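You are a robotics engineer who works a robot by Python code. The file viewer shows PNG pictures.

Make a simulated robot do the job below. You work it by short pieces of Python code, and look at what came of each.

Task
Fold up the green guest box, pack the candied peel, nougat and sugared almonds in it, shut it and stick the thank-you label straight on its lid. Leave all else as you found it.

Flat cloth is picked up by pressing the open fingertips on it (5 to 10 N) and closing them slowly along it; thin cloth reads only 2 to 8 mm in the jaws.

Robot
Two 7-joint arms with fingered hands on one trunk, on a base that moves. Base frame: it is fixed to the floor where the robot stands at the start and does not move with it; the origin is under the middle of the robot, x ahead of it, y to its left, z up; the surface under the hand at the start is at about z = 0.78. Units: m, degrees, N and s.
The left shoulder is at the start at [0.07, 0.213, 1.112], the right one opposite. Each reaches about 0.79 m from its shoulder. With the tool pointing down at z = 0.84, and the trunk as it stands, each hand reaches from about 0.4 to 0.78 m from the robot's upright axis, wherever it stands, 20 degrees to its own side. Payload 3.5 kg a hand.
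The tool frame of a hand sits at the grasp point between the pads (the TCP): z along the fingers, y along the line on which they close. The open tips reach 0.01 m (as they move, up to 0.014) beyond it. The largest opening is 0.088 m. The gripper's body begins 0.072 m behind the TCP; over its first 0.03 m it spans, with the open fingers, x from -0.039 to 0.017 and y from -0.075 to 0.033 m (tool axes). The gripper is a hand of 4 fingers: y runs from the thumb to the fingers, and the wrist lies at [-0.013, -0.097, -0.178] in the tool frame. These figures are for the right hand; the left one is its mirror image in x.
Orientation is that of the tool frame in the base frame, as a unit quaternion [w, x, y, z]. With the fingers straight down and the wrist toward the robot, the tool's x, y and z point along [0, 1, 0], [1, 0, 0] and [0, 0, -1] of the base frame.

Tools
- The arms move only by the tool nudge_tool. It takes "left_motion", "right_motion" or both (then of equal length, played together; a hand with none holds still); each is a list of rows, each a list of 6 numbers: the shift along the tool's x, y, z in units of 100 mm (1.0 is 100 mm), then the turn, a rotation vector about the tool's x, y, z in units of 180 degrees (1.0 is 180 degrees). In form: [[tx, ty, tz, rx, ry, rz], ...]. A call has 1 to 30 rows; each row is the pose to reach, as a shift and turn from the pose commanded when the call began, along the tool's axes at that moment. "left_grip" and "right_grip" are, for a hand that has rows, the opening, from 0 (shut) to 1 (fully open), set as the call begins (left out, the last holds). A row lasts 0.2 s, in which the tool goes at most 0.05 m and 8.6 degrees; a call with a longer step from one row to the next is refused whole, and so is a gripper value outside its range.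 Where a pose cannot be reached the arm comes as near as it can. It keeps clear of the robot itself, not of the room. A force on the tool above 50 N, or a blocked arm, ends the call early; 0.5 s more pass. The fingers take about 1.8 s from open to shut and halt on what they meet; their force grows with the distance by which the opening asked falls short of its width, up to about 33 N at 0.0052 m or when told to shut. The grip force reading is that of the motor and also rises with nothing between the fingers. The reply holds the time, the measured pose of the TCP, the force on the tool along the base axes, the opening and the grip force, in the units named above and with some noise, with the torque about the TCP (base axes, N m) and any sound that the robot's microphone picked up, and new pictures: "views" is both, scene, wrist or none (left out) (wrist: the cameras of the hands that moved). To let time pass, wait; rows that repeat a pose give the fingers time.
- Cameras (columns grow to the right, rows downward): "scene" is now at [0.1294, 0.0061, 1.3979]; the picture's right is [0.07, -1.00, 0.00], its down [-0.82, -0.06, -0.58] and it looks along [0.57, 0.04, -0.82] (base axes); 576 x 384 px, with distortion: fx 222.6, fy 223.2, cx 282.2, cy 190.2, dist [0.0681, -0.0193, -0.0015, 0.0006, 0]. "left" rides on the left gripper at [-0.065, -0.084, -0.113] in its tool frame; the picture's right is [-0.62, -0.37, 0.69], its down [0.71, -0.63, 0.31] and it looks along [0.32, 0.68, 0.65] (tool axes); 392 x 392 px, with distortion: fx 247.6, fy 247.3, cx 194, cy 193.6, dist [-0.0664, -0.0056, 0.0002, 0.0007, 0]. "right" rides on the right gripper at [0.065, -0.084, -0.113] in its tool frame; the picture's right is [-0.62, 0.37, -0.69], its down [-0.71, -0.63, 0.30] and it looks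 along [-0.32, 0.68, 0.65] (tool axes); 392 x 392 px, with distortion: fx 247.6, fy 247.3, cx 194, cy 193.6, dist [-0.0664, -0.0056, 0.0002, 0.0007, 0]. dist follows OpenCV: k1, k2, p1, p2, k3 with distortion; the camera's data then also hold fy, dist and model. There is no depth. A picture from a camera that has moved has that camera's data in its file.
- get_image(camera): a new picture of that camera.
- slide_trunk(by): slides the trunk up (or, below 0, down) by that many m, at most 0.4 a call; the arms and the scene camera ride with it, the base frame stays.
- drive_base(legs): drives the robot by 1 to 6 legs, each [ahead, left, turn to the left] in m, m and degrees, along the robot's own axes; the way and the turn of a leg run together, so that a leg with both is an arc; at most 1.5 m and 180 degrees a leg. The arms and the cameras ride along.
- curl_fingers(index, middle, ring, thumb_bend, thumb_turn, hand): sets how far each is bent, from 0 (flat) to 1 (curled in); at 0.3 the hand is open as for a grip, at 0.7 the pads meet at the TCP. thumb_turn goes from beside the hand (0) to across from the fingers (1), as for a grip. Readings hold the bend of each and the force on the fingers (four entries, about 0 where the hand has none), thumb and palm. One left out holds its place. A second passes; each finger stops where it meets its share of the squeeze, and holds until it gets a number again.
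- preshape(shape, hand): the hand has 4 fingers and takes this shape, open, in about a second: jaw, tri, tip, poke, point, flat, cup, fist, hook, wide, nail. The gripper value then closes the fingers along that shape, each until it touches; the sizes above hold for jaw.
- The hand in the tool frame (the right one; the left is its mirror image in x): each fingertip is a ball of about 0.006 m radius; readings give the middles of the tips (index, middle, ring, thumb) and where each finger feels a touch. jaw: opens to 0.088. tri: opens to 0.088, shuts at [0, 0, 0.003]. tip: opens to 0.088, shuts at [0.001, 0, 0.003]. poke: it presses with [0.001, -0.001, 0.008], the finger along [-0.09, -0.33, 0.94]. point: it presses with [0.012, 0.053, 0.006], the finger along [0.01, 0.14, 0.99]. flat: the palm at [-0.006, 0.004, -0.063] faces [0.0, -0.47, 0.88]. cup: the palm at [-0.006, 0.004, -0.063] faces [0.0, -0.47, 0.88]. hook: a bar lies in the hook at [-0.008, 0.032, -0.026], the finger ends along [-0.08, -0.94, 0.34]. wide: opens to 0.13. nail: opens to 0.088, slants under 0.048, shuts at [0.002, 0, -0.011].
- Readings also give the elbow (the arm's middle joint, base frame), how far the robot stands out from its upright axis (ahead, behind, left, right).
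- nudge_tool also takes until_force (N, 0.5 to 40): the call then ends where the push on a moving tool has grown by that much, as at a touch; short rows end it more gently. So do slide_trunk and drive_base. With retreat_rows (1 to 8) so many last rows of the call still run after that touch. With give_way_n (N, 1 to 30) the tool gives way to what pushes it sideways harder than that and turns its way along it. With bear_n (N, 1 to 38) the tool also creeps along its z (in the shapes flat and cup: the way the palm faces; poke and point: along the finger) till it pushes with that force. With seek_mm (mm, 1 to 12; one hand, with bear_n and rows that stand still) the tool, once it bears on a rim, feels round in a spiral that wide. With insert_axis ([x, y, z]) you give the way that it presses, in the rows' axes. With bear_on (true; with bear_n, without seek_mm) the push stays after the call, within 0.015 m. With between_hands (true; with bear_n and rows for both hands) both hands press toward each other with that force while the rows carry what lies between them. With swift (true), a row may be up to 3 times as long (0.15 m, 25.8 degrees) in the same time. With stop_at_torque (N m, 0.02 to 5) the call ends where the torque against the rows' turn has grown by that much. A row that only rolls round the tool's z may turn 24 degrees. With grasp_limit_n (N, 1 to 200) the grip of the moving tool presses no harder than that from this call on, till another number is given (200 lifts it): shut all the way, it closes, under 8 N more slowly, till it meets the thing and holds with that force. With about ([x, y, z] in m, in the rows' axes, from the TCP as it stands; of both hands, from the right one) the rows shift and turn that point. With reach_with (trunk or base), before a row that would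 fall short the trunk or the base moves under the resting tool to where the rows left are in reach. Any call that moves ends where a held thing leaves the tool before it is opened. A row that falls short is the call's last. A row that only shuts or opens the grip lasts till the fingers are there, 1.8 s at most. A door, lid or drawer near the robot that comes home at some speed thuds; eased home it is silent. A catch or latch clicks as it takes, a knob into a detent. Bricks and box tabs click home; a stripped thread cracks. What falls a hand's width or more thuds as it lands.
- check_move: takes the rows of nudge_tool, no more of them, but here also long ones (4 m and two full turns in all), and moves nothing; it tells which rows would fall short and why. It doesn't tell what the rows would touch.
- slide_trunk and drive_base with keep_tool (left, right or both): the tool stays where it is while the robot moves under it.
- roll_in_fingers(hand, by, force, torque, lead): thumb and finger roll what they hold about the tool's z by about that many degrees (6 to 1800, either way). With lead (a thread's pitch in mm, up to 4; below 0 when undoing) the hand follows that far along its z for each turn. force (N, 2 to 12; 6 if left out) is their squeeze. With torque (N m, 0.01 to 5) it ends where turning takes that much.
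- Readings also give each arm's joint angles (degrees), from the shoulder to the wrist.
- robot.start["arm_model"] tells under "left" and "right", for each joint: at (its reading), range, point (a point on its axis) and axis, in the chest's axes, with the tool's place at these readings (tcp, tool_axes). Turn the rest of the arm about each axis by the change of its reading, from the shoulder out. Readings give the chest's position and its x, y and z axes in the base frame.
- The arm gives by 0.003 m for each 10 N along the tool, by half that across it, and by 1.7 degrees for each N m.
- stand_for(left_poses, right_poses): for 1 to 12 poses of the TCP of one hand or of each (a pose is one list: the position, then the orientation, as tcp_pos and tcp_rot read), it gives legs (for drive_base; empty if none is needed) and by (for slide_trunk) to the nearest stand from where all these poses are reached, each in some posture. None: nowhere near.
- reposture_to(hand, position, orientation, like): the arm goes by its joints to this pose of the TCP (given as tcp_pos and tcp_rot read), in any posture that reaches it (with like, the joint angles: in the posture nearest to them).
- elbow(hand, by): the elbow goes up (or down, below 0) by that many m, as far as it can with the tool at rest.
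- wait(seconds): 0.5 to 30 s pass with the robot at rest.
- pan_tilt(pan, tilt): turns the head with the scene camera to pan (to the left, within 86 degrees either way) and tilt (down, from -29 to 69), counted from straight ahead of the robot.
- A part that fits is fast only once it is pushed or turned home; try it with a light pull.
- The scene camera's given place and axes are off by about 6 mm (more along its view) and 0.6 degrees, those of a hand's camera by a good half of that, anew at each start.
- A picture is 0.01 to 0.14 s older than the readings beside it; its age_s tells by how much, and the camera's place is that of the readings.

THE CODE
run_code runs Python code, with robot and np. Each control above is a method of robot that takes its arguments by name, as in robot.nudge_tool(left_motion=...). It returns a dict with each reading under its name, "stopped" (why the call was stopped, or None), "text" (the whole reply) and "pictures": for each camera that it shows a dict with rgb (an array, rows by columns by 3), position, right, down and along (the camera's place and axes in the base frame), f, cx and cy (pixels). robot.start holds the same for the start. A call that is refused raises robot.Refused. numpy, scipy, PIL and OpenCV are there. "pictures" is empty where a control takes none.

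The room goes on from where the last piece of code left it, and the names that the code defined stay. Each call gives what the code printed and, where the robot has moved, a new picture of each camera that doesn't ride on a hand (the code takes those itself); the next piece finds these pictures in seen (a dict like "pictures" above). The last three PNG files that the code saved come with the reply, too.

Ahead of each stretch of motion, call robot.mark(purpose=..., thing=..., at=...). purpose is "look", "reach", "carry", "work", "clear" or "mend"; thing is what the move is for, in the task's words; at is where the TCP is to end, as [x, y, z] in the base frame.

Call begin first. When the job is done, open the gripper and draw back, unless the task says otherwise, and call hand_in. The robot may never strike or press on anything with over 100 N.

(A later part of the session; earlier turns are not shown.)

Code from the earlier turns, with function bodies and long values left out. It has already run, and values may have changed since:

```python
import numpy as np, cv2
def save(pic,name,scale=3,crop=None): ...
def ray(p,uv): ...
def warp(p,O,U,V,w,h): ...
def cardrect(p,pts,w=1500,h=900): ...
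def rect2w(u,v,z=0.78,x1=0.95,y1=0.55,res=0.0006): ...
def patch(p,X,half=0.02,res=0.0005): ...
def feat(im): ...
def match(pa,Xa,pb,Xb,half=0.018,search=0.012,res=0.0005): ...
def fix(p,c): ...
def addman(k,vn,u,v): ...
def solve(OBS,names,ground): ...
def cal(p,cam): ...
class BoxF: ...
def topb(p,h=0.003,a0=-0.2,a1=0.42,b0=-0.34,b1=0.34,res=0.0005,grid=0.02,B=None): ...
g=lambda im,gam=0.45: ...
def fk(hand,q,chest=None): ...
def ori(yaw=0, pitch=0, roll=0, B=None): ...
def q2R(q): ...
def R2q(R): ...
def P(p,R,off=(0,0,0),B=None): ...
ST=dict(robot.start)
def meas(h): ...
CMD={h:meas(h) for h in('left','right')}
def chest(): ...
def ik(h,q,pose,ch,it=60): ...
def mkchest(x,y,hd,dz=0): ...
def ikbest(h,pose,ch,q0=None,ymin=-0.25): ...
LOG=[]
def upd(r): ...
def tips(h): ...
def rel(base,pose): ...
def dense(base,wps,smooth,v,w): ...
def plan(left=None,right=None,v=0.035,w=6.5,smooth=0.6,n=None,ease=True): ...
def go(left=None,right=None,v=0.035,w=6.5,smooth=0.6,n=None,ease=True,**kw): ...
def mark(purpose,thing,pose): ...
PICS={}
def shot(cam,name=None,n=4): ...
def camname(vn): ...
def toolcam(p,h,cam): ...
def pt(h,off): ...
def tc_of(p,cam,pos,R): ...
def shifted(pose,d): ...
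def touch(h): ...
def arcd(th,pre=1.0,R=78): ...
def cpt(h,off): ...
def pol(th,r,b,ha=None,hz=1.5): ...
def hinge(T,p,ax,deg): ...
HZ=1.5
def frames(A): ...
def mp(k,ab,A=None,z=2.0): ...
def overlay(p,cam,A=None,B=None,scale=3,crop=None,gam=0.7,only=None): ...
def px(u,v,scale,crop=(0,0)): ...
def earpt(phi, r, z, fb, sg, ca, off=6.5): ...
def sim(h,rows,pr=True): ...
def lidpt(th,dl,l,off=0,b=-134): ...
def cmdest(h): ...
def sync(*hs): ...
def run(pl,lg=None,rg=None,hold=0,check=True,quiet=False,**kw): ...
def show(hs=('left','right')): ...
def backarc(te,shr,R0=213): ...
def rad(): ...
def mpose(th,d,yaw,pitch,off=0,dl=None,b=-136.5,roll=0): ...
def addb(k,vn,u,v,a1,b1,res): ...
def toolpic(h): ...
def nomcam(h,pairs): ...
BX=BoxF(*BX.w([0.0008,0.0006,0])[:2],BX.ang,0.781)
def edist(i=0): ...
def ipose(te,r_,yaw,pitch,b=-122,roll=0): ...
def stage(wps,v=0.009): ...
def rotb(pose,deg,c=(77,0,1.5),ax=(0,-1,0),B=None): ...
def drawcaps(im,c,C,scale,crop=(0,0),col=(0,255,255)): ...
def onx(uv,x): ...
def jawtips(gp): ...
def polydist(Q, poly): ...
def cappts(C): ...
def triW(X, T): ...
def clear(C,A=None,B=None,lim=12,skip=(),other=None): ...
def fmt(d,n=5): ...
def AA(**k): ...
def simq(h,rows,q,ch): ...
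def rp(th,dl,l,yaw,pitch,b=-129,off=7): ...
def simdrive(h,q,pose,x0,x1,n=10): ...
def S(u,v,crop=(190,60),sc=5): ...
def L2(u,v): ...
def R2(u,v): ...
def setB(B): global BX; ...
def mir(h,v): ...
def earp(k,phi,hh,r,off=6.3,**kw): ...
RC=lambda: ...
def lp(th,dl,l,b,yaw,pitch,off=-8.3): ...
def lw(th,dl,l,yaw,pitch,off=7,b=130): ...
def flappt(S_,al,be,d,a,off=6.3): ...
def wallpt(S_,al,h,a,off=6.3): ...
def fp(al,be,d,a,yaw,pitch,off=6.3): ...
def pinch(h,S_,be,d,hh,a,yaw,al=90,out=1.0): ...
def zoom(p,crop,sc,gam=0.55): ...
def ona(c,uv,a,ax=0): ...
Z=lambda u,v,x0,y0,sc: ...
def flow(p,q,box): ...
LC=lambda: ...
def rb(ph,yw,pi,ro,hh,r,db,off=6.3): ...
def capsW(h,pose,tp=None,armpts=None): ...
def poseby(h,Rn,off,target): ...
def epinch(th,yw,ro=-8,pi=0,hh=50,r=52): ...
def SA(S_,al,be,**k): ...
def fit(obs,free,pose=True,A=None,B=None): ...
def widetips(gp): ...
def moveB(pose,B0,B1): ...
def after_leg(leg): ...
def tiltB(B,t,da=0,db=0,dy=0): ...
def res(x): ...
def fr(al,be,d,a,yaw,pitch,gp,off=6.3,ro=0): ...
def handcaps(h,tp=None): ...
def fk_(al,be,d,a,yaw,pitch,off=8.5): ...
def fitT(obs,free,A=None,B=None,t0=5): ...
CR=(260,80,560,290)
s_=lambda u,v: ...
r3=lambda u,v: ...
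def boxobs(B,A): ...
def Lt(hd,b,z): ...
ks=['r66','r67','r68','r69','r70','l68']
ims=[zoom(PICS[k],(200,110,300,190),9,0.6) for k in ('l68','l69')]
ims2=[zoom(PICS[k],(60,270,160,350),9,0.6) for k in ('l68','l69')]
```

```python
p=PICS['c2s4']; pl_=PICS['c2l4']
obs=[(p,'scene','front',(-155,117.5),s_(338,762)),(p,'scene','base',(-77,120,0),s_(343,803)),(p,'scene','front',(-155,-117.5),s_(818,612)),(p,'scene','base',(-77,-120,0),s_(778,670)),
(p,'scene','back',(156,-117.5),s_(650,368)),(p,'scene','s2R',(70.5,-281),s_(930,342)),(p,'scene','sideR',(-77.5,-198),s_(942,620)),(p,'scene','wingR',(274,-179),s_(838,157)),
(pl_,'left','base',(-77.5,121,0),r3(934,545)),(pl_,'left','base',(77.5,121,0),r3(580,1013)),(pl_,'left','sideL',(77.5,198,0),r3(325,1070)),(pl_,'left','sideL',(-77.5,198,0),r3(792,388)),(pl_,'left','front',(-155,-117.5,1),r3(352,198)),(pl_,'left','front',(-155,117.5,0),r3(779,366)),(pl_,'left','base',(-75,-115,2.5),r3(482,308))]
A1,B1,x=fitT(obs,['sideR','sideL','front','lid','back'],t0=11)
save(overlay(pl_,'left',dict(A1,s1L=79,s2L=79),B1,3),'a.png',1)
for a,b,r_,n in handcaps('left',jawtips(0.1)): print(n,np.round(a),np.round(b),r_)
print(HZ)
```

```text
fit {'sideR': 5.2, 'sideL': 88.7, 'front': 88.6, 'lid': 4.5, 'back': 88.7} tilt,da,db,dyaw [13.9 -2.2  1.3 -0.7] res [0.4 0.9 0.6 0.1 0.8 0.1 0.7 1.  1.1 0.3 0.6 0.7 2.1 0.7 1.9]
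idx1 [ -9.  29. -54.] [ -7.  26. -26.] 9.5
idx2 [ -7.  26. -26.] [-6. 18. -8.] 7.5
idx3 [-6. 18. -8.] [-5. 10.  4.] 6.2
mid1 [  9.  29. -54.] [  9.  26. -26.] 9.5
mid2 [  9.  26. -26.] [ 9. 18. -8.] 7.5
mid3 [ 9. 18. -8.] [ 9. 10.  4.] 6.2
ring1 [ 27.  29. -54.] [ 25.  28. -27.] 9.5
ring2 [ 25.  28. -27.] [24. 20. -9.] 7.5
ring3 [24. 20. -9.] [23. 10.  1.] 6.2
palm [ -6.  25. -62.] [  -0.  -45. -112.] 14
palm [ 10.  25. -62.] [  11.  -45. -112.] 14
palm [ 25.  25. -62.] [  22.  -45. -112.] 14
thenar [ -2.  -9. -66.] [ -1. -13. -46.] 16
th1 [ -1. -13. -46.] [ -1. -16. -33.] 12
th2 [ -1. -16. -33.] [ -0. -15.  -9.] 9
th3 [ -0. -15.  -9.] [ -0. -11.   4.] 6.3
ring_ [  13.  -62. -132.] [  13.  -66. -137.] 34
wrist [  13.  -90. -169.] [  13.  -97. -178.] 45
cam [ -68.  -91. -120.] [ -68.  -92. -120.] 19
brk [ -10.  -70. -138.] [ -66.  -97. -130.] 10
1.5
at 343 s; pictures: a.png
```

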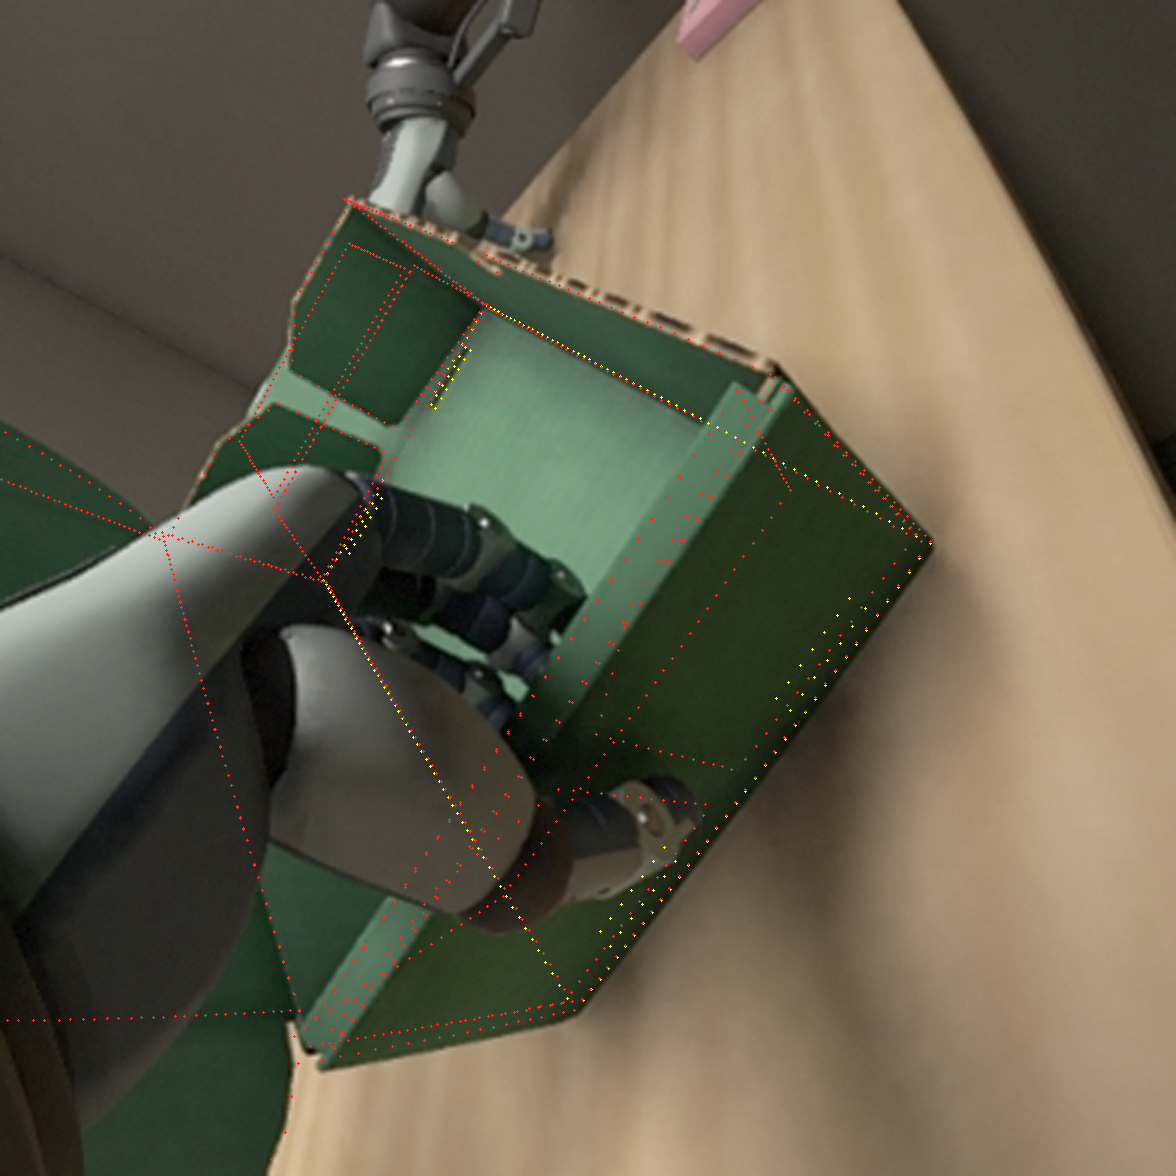

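```python
BT=B1; AT=A1
print('hand axes in tilted box',(BT.R.T@CMD['left'][1]).round(2),(BT.b(CMD['left'][0])*1000).round(1))
Lp=lambda z,B=None,pit=2,b=116.3: P([-8,b,z],ori(-91,pit,B=B or BT),B=B or BT)
mark('mend','guest box left inner flap',Lp(45))
r=run({'left':[Lp(56),Lp(56)]},lg=0,grasp_limit_n=28)
```

```text
hand axes in tilted box [[ 0.98 -0.2  -0.02]
 [-0.2  -0.98  0.06]
 [-0.03 -0.06 -1.  ]] [ -8.  115.4  54.2]
Traceback (most recent call last):
  File "code148", line 5, in <module>
    r=run({'left':[Lp(56),Lp(56)]},lg=0,grasp_limit_n=28)
  File "code38", line 18, in run
    r=robot.nudge_tool(**a,**kw); upd(r)
Refused: row 1 steps farther than a row can; nothing moved
at 343 s; pictures: scene
```

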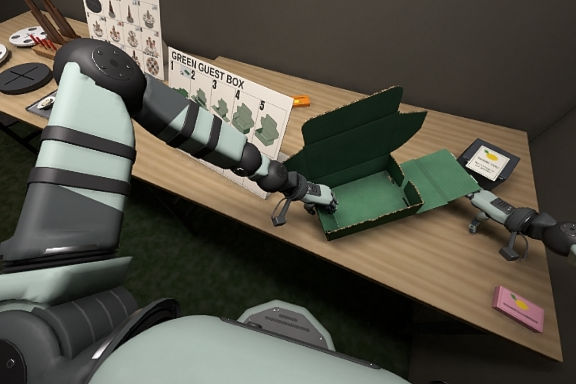

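```python
pl=plan(left=[Lp(56)],n=2,ease=False)
r=run(pl,lg=0,grasp_limit_n=28,hold=3)
```

```text
t 344.6 stopped: None
  !! ['stops so far: 1']
  left tcp [ -7.2 130.6  54. ] err [ 1.3 -0.7 -1.5] F [0.2 0.9 0. ] mF [-0.05  0.25  0.25] w 0.0128 ff [12.7, 6.0, 2.9, 0.0, 21.5, 0.0] q [110.  24.  37. 120.  -9.  20. -79.] elb [0.21 0.62 1.19]
     tips [[-13.4, 118.9, 55.7], [1.0, 118.4, 55.1], [13.8, 120.9, 58.1], [-7.8, 134.2, 52.1]] touch [[-13.2, 121.6, 54.9], [1.6, 123.4, 54.1], [14.5, 124.7, 57.0], [-8.5, 131.3, 53.6]]
at 345 s; pictures: scene
```

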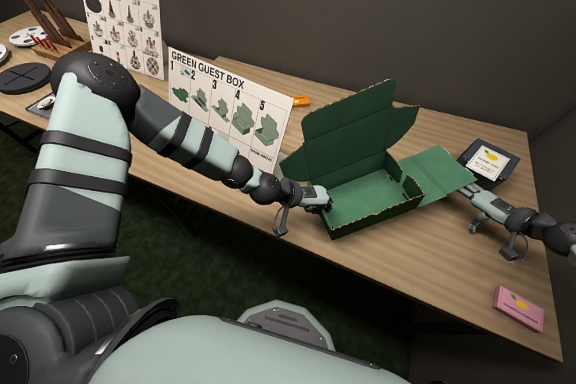

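```python
p=shot('scene','c2s5',1); pl_=shot('left','c2l5',1)
save(overlay(p,'scene',AT,BT,5,CR),'a.png',1)
save(overlay(pl_,'left',dict(AT,s1L=85,s2L=95),BT,3),'b.png',1)
print(ST['right_finger forces'],touch('right'))
```

```text
[0.1, 0.3, 0.0, 0.1, 0.1, 0.1] None
at 345 s; pictures: a.png, b.png
```

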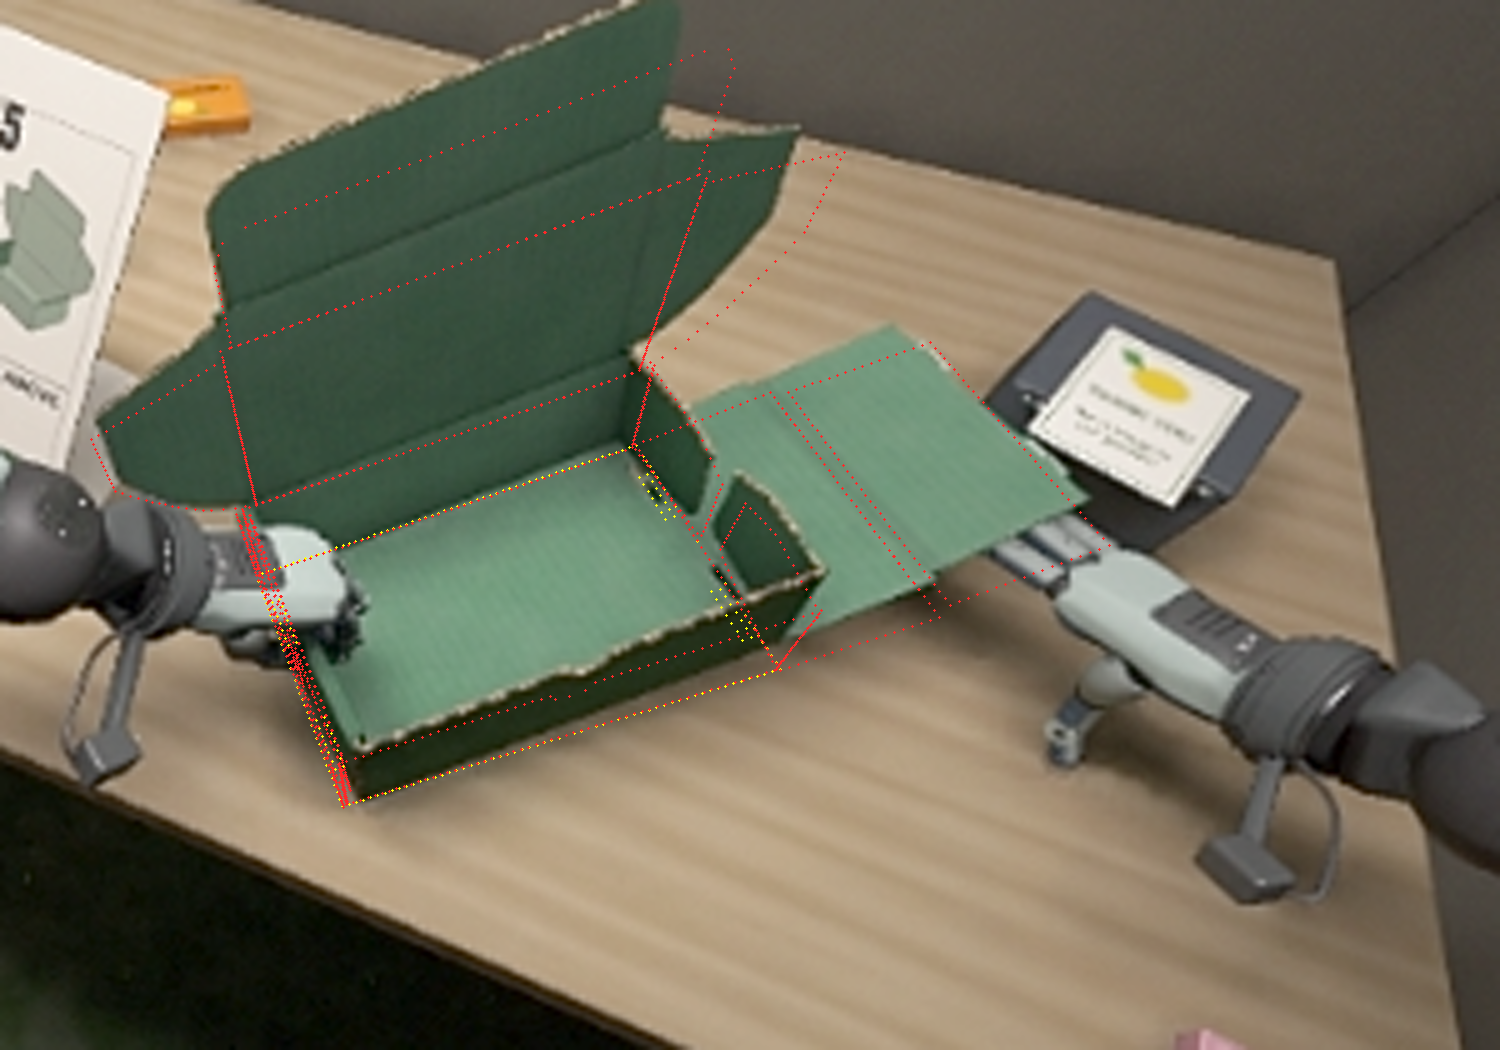

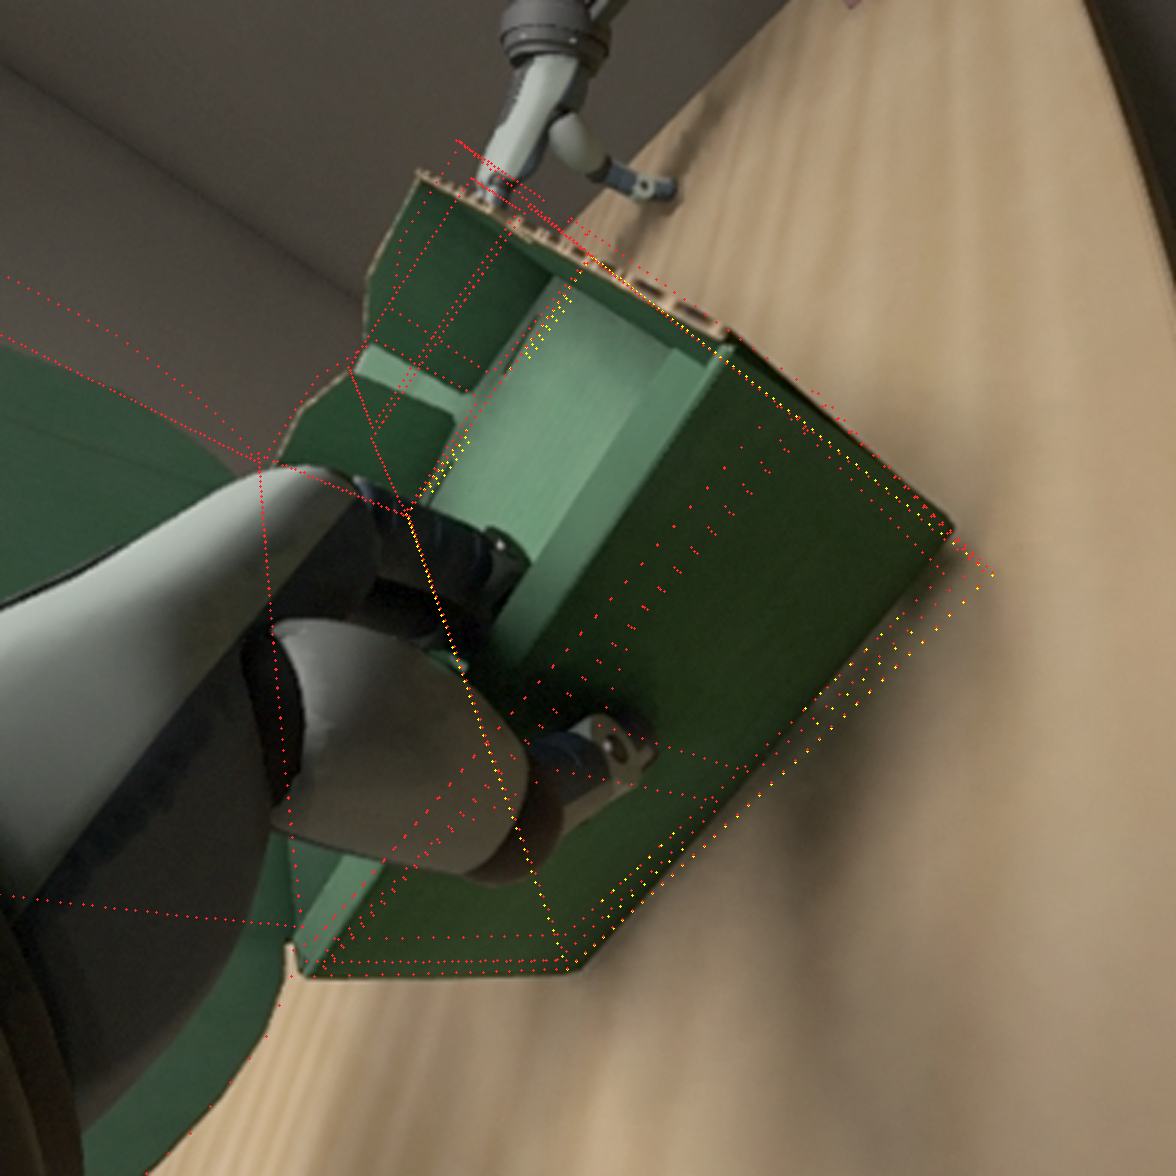

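```python
Lp=lambda z,yw=-98,B=None,pit=2,b=116.3: P([-8,b,z],ori(yw,pit,B=B or BT),B=B or BT)
rows=[Lp(55.5,-95),Lp(54.5,-98),Lp(52),Lp(49),Lp(46),Lp(43),Lp(40)]
mark('work','guest box left inner flap',rows[-1])
r=run({'left':rows},until_force=20)
p=shot('scene','c2s6',1); pl_=shot('left','c2l6',1)
save(overlay(p,'scene',AT,BT,5,CR),'a.png',1)
save(overlay(pl_,'left',dict(AT,s1L=85,s2L=95),BT,3),'b.png',1)
print(ST['right_finger forces'],touch('right'),(BT.b(meas('left')[0])*1000).round(1),ST['left_fingertips'])
```

```text
t 346.6 stopped: None
  !! ['stops so far: 1']
  left tcp [ -9.8 126.7  47.1] err [-1.3 -0.8  7.1] F [-2.2  4.7 16. ] mF None w 0.0114 ff [11.6, 7.9, 4.4, 0.0, 25.7, 0.0] q [109.  22.  36. 116. -11.  13. -85.] elb [0.22 0.61 1.18]
     tips [[-15.4, 118.0, 48.8], [-3.5, 115.5, 48.9], [9.7, 114.6, 51.8], [-8.7, 131.4, 45.9]] touch [[-15.7, 120.4, 46.8], [-3.2, 118.0, 47.7], [11.3, 118.0, 50.9], [-9.0, 128.9, 45.6]]
[0.0, 0.1, 0.0, 0.0, 0.0, 0.6] None [ -9.2 113.8  46.7] [[-0.0041, 0.0096, 0.0009], [0.008, 0.0101, 0.0014], [0.0213, 0.0097, -0.0013], [0.0003, -0.0049, -0.0002]]
at 347 s; pictures: scene, a.png, b.png
```

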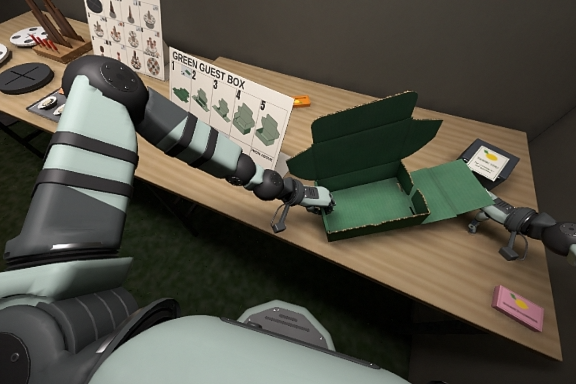

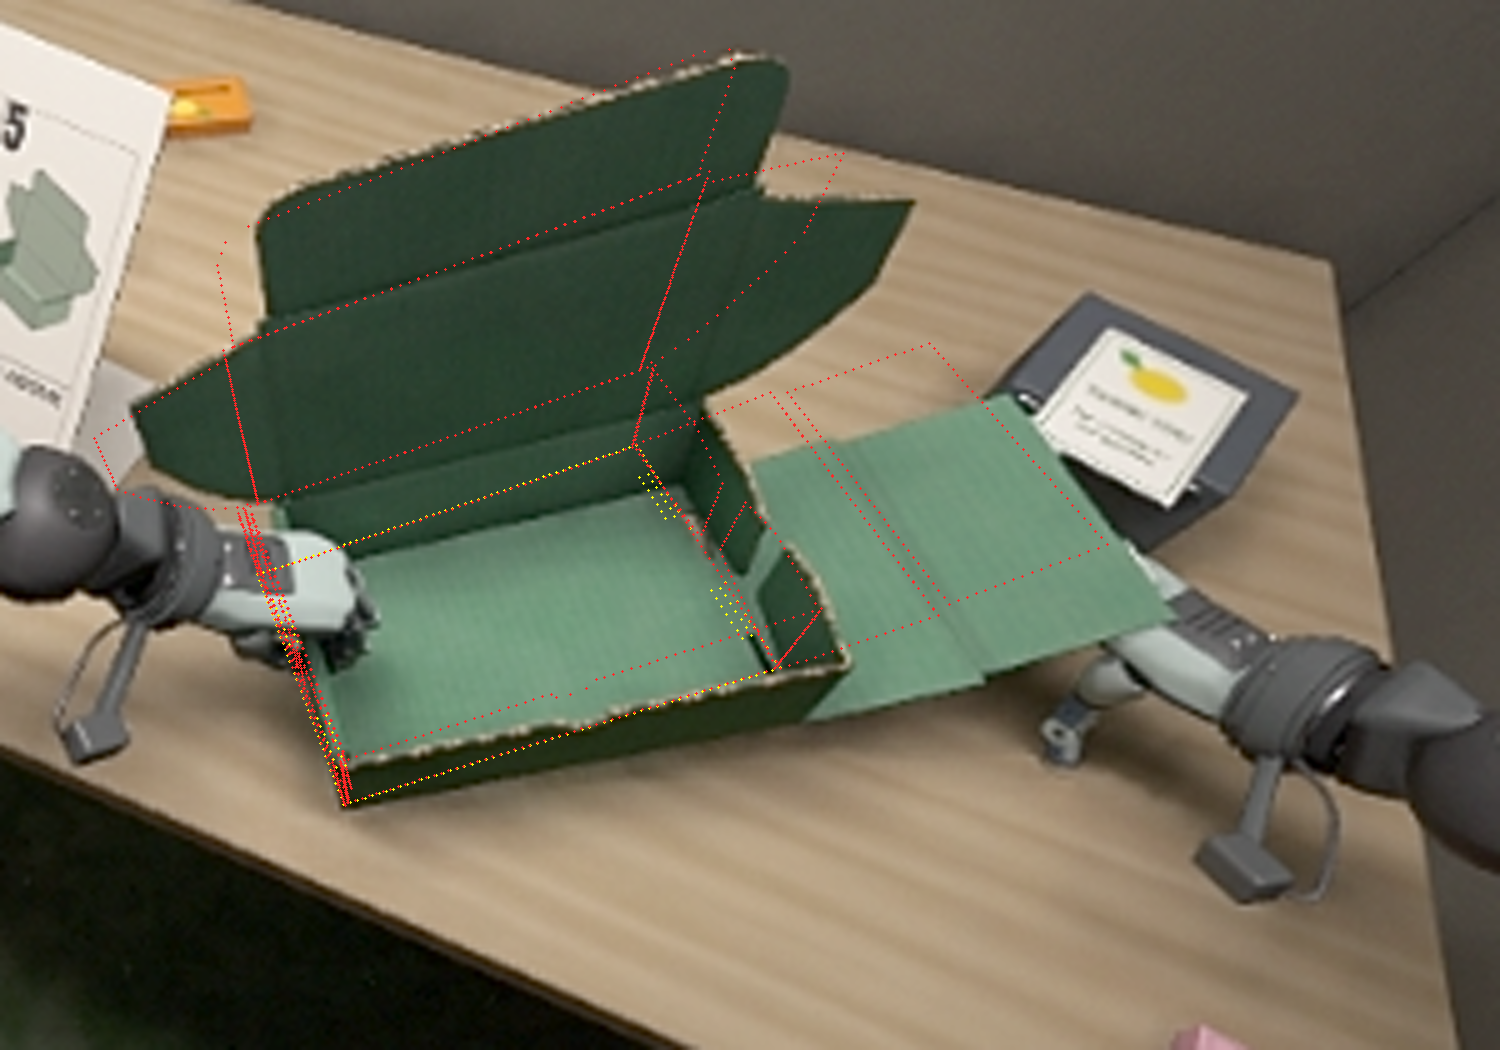

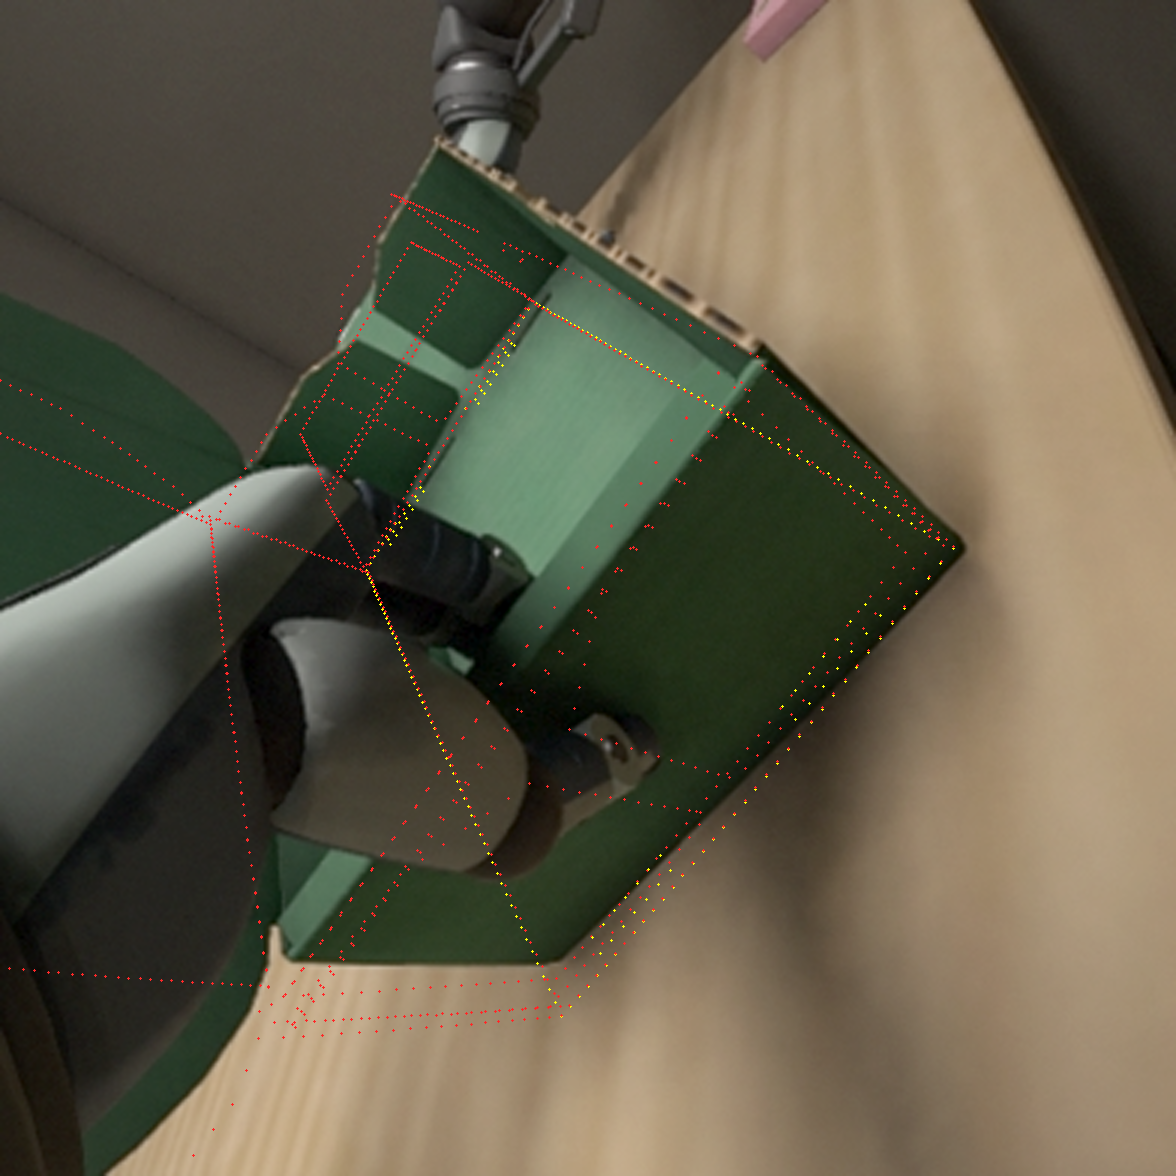

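```python
obs=[(p,'scene','front',(-155,117.5),s_(340,765)),(p,'scene','base',(-77,120,0),s_(342,808)),(p,'scene','front',(-155,-117.5),s_(850,664)),(p,'scene','base',(-77,-120,0),s_(805,722)),
(p,'scene','back',(156,-117.5),s_(703,397)),(p,'scene','s2R',(70.5,-281),s_(1008,393)),(p,'scene','s2R',(-70.5,-281),s_(1175,618)),(p,'scene','sideR',(-77.5,-198),s_(985,684)),(p,'scene','wingR',(274,-179),s_(915,201)),(p,'scene','wingL',(274,179),s_(130,410)),
(pl_,'left','base',(-77.5,121,0),r3(965,547)),(pl_,'left','base',(77.5,121,0),r3(558,962)),(pl_,'left','sideL',(77.5,198,0),r3(291,960)),(pl_,'left','sideL',(-77.5,198,0),r3(765,368)),(pl_,'left','front',(-155,-117.5,1),r3(440,138)),(pl_,'left','front',(-155,117.5,0),r3(762,342)),(pl_,'left','base',(-75,-115,2.5),r3(567,256))]
A1,B1,x=fitT(obs,['sideR','sideL','front','lid','back'],t0=11)
ims=[zoom(PICS[k],c,12,0.55) for k,c in (('c2l5',(205,100,265,150)),('c2l6',(215,103,275,153)))]
ims2=[zoom(PICS[k],c,12,0.55) for k,c in (('c2l5',(80,280,140,330)),('c2l6',(75,277,135,327)))]
save(np.vstack([np.hstack(ims),np.hstack(ims2)]),'a.png',1)
```

```text
fit {'sideR': 9.3, 'sideL': 89.6, 'front': 88.3, 'lid': 8.1, 'back': 86.1} tilt,da,db,dyaw [ 13.2 -18.5  -5.7  -7.4] res [0.6 0.2 0.5 0.2 0.5 0.2 0.3 0.8 1.1 0.5 1.4 0.5 1.  1.2 1.6 1.  2.5]
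at 347 s; pictures: a.png
```

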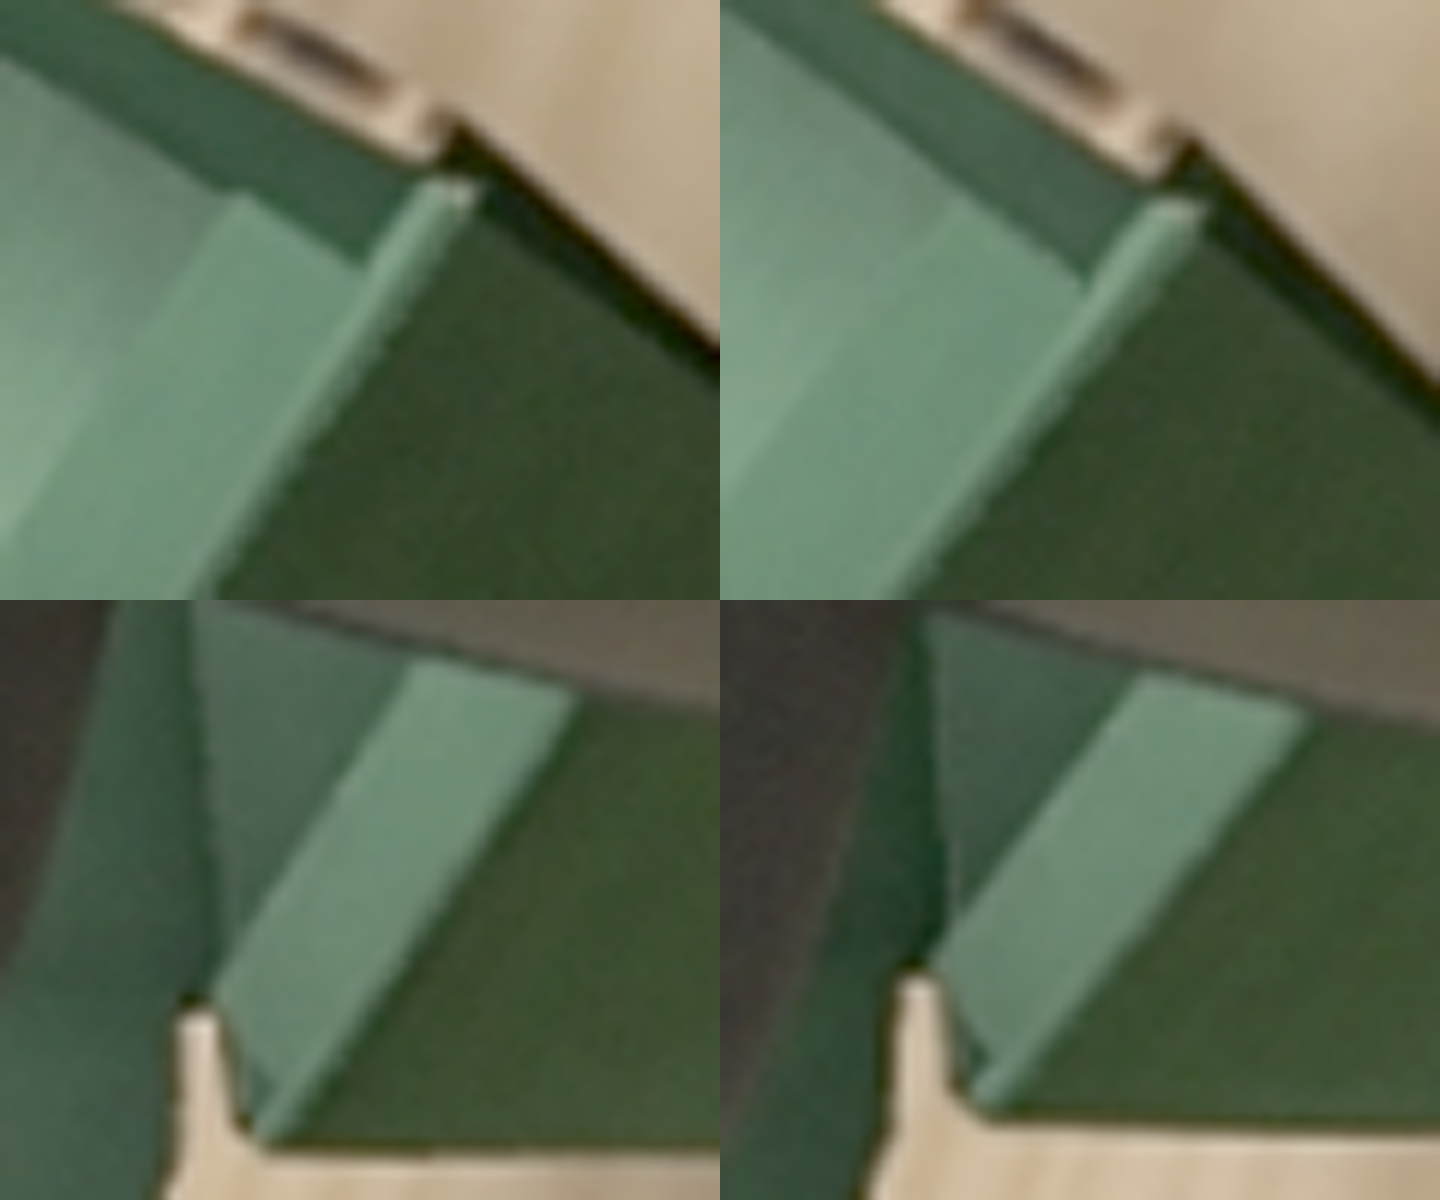

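```python
B6,A6=B1,A1
def onaB(c,uv,val,B,ax=0):
    d=ray(c,uv); 
    if isinstance(d,tuple): o,d=d
    else: o=np.array(c['position'])
    d=np.array(d).reshape(3); ob=B.b(o)*1000; db=d@B.R
    return ob+db*(val-ob[ax])/db[ax]
c=cal(PICS['c2l6'],'left'); print('cam in box',(B6.b(np.array(c['position']))*1000).round(1))
z12=lambda u,v,x0,y0:((u+.5)/12-.5+x0,(v+.5)/12-.5+y0)
for nm,uv,a in (('inner back corner',z12(930-720,965-600,75,277),73.5),('strip/wall back',z12(992-720,1062-600,75,277),73.5),('wall cyl end',z12(985-720,1102-600,75,277),77.5)):
    print(nm,onaB(c,uv,a,B6).round(1))
for nm,uv,z in (('inner front corner',z12(958-720,203,215,103),80.5),('strip/wall front',z12(1088-720,290,215,103),80.5),('wall cyl end',z12(1178-720,205,215,103),80),('inner edge',z12(730-720,490,215,103),80.5)):
    print(nm,onaB(c,uv,z,B6,2).round(1))
# silhouette angles of inner and outer edge in the b-z plane
cb=B6.b(np.array(c['position']))*1000
for nm,uv in (('inner f',z12(958-720,203,215,103)),('inner b',z12(1135-720,680-600,75,277)),('outer f',z12(1100-720,350,215,103)),('outer b',z12(1305-720,720-600,75,277))):
    X=onaB(c,uv,80,B6,2); d=X-cb; print(nm,X.round(1),np.degrees(np.arctan2(-d[2],-d[1])).round(2),np.hypot(d[1],d[2]).round(1))
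```

```text
cam in box [-73.1 210.1 155.5]
inner back corner [ 73.5 114.7  83.6]
strip/wall back [ 73.5 120.4  80.6]
wall cyl end [ 77.5 120.4  79.2]
inner front corner [-73.5 110.9  80.5]
strip/wall front [-73.9 120.6  80.5]
wall cyl end [-78.2 121.1  80. ]
inner edge [-58.9 110.4  80.5]
inner f [-73.5 110.3  80. ] 37.08 125.1
inner b [ 54.4 109.3  80. ] 36.8 125.9
outer f [-72.5 122.7  80. ] 40.81 115.4
outer b [ 39.2 122.5  80. ] 40.75 115.6
at 347 s; pictures: none, as the robot has not moved
```

```python
pr_=shot('right','c2r6',1)
save(overlay(pr_,'right',A6,B6,3),'a.png',1)
save(overlay(PICS['c2l6'],'left',dict(A6,s1L=65,s2L=115),B6,6,(60,30,260,230),gam=0.5),'b.png',1)
save(overlay(PICS['c2s6'],'scene',dict(A6,s1L=65,s2L=115),B6,6,(270,80,510,250),gam=0.5),'c.png',1)
```

```text
at 347 s; pictures: a.png, b.png, c.png
```

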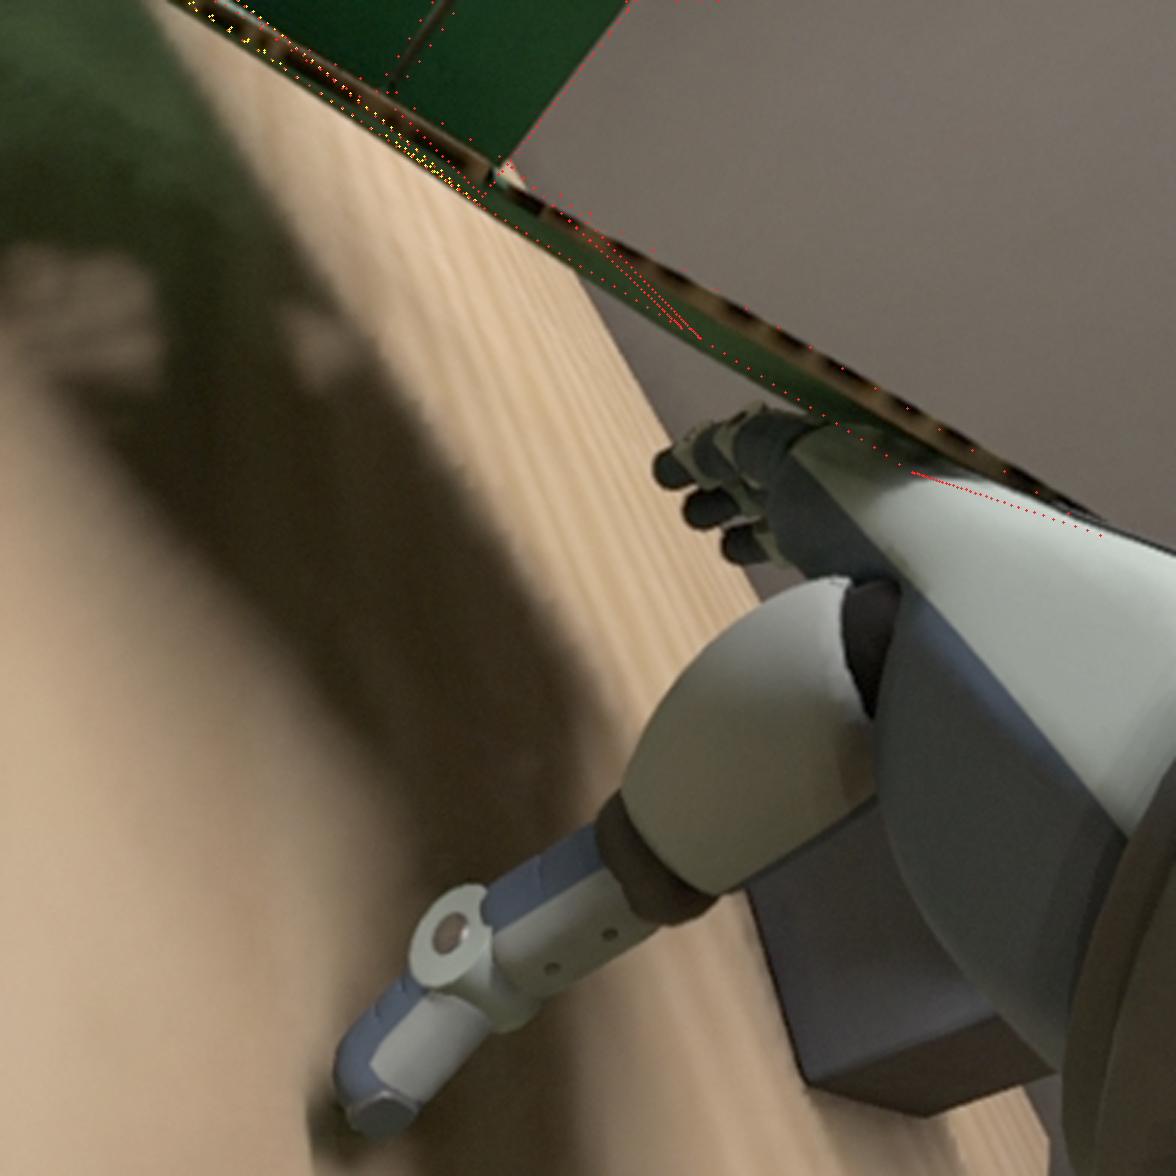

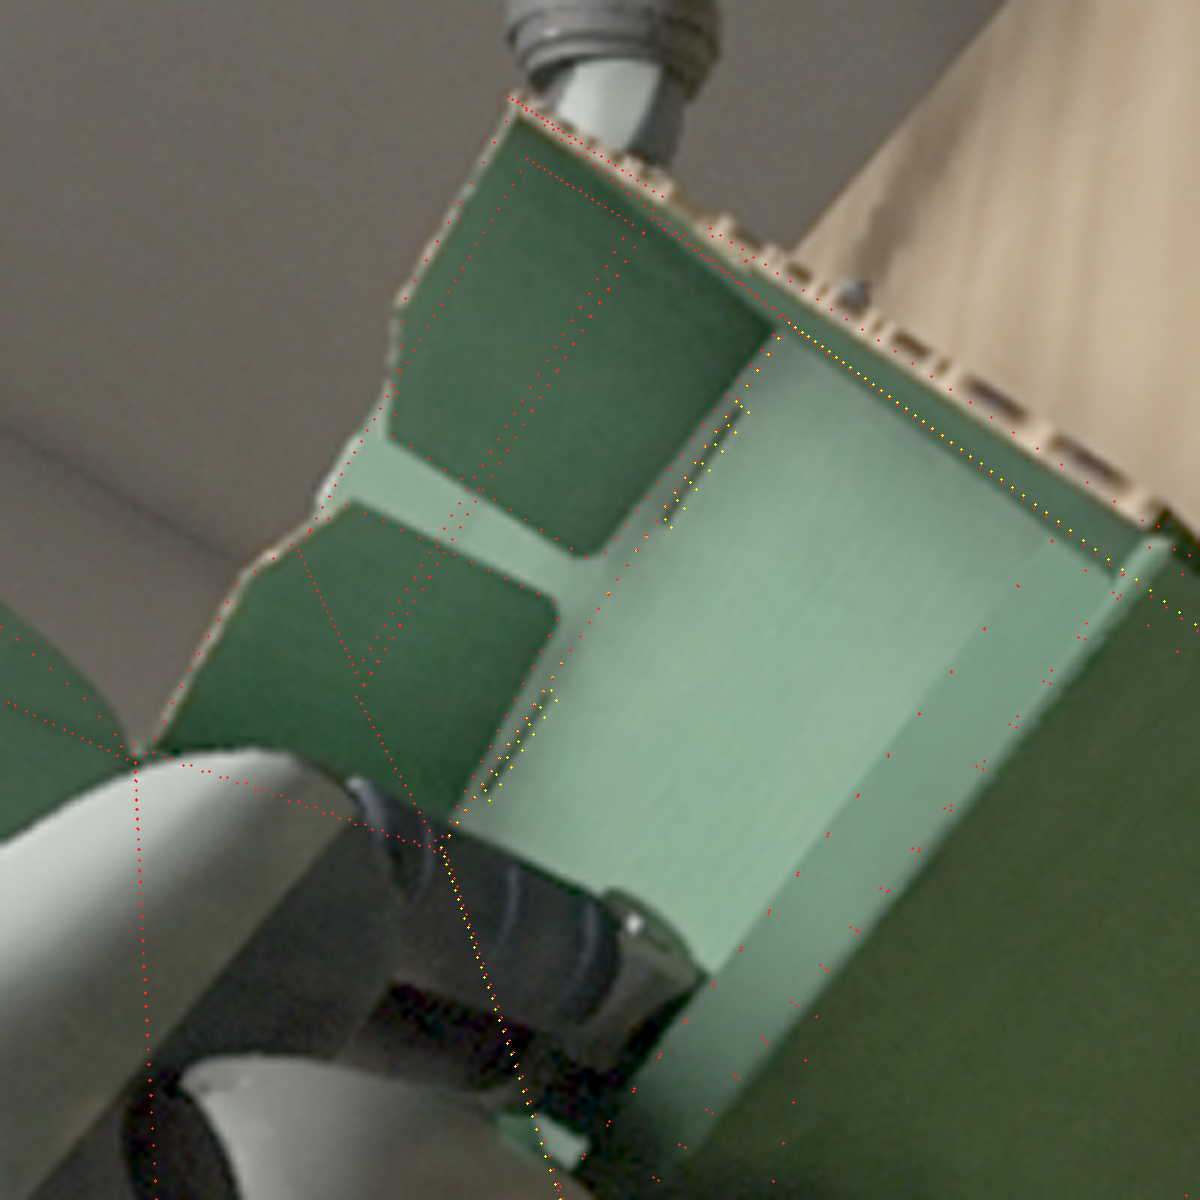

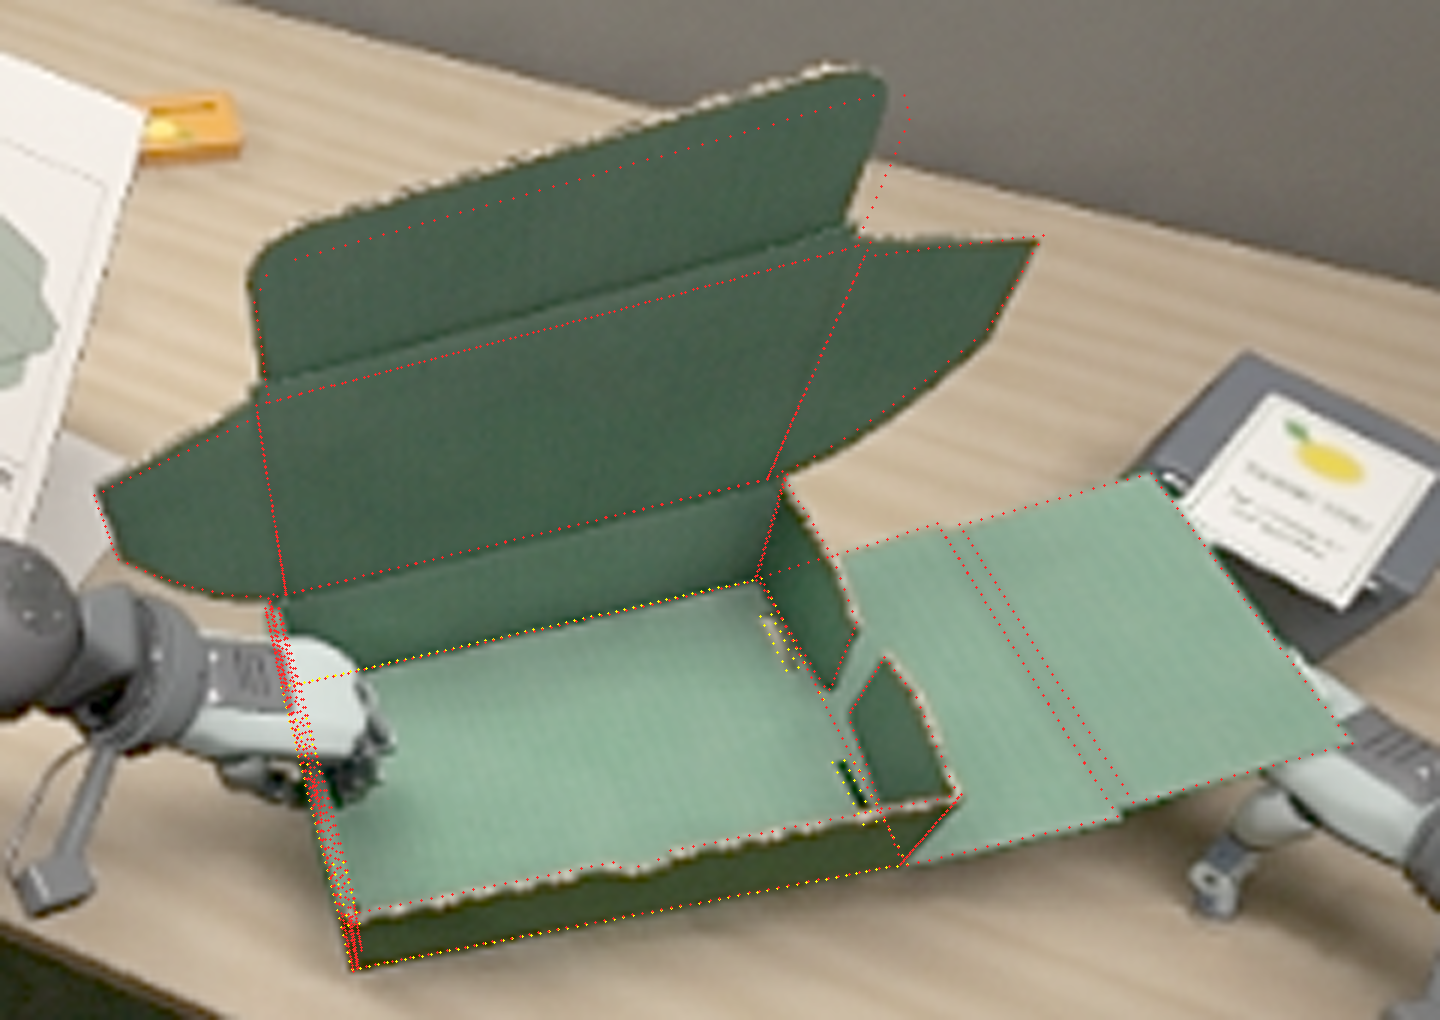

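```python
zb=lambda u,v:((u+.5)/6-.5+60,(v+.5)/6-.5+30); zc=lambda u,v:((u+.5)/6-.5+270,(v+.5)/6-.5+80)
p=PICS['c2s6']; pl_=PICS['c2l6']
obs2=obs+[(pl_,'left','eFR',(-150,-162.5,1.5),zb(402,305)),(pl_,'left','eFR',(-136,-189,2),zb(388,438)),(pl_,'left','eFR',(-82,-188,2.5),zb(588,557)),
(pl_,'left','eBR',(150,-162.5,1.5),zb(248,578)),(pl_,'left','eBR',(136,-189,2),zb(352,498)),(pl_,'left','eBR',(82,-188,2.5),zb(557,605)),
(p,'scene','lid',(305,109,1.5),zc(252,388)),(p,'scene','lid',(305,-109,1.5),zc(857,232)),(p,'scene','lid',(156,-109,2),zc(772,478)),(pr_,'right','front',(-155,-117.5,0),r3(452,-5))][:-1]
A6,B6,x=fitT(obs2,['sideR','sideL','front','lid','back','wingL','wingR','eFR','eBR'],t0=11)
Bl3=BoxF(*BX.w([x[1]/1000,x[2]/1000,0])[:2],BX.ang+x[3],0.781); print(Bl3.o,Bl3.ang)
```

```text
fit {'sideR': 9.0, 'sideL': 89.6, 'front': 88.3, 'lid': 3.2, 'back': 87.7, 'wingL': 3.0, 'wingR': -0.0, 'eFR': 83.8, 'eBR': 84.3} tilt,da,db,dyaw [ 13.2 -18.3  -5.7  -7.3] res [0.6 0.3 0.7 0.4 0.8 0.1 0.1 1.  1.2 0.6 1.3 0.3 1.2 1.3 1.9 0.9 2.3 1.
 0.7 0.5 0.9 0.3 0.1 0.5 0.9 0.7]
[0.4388462  0.18830157 0.781     ] 31.723463936443245
at 347 s; pictures: none, as the robot has not moved
```

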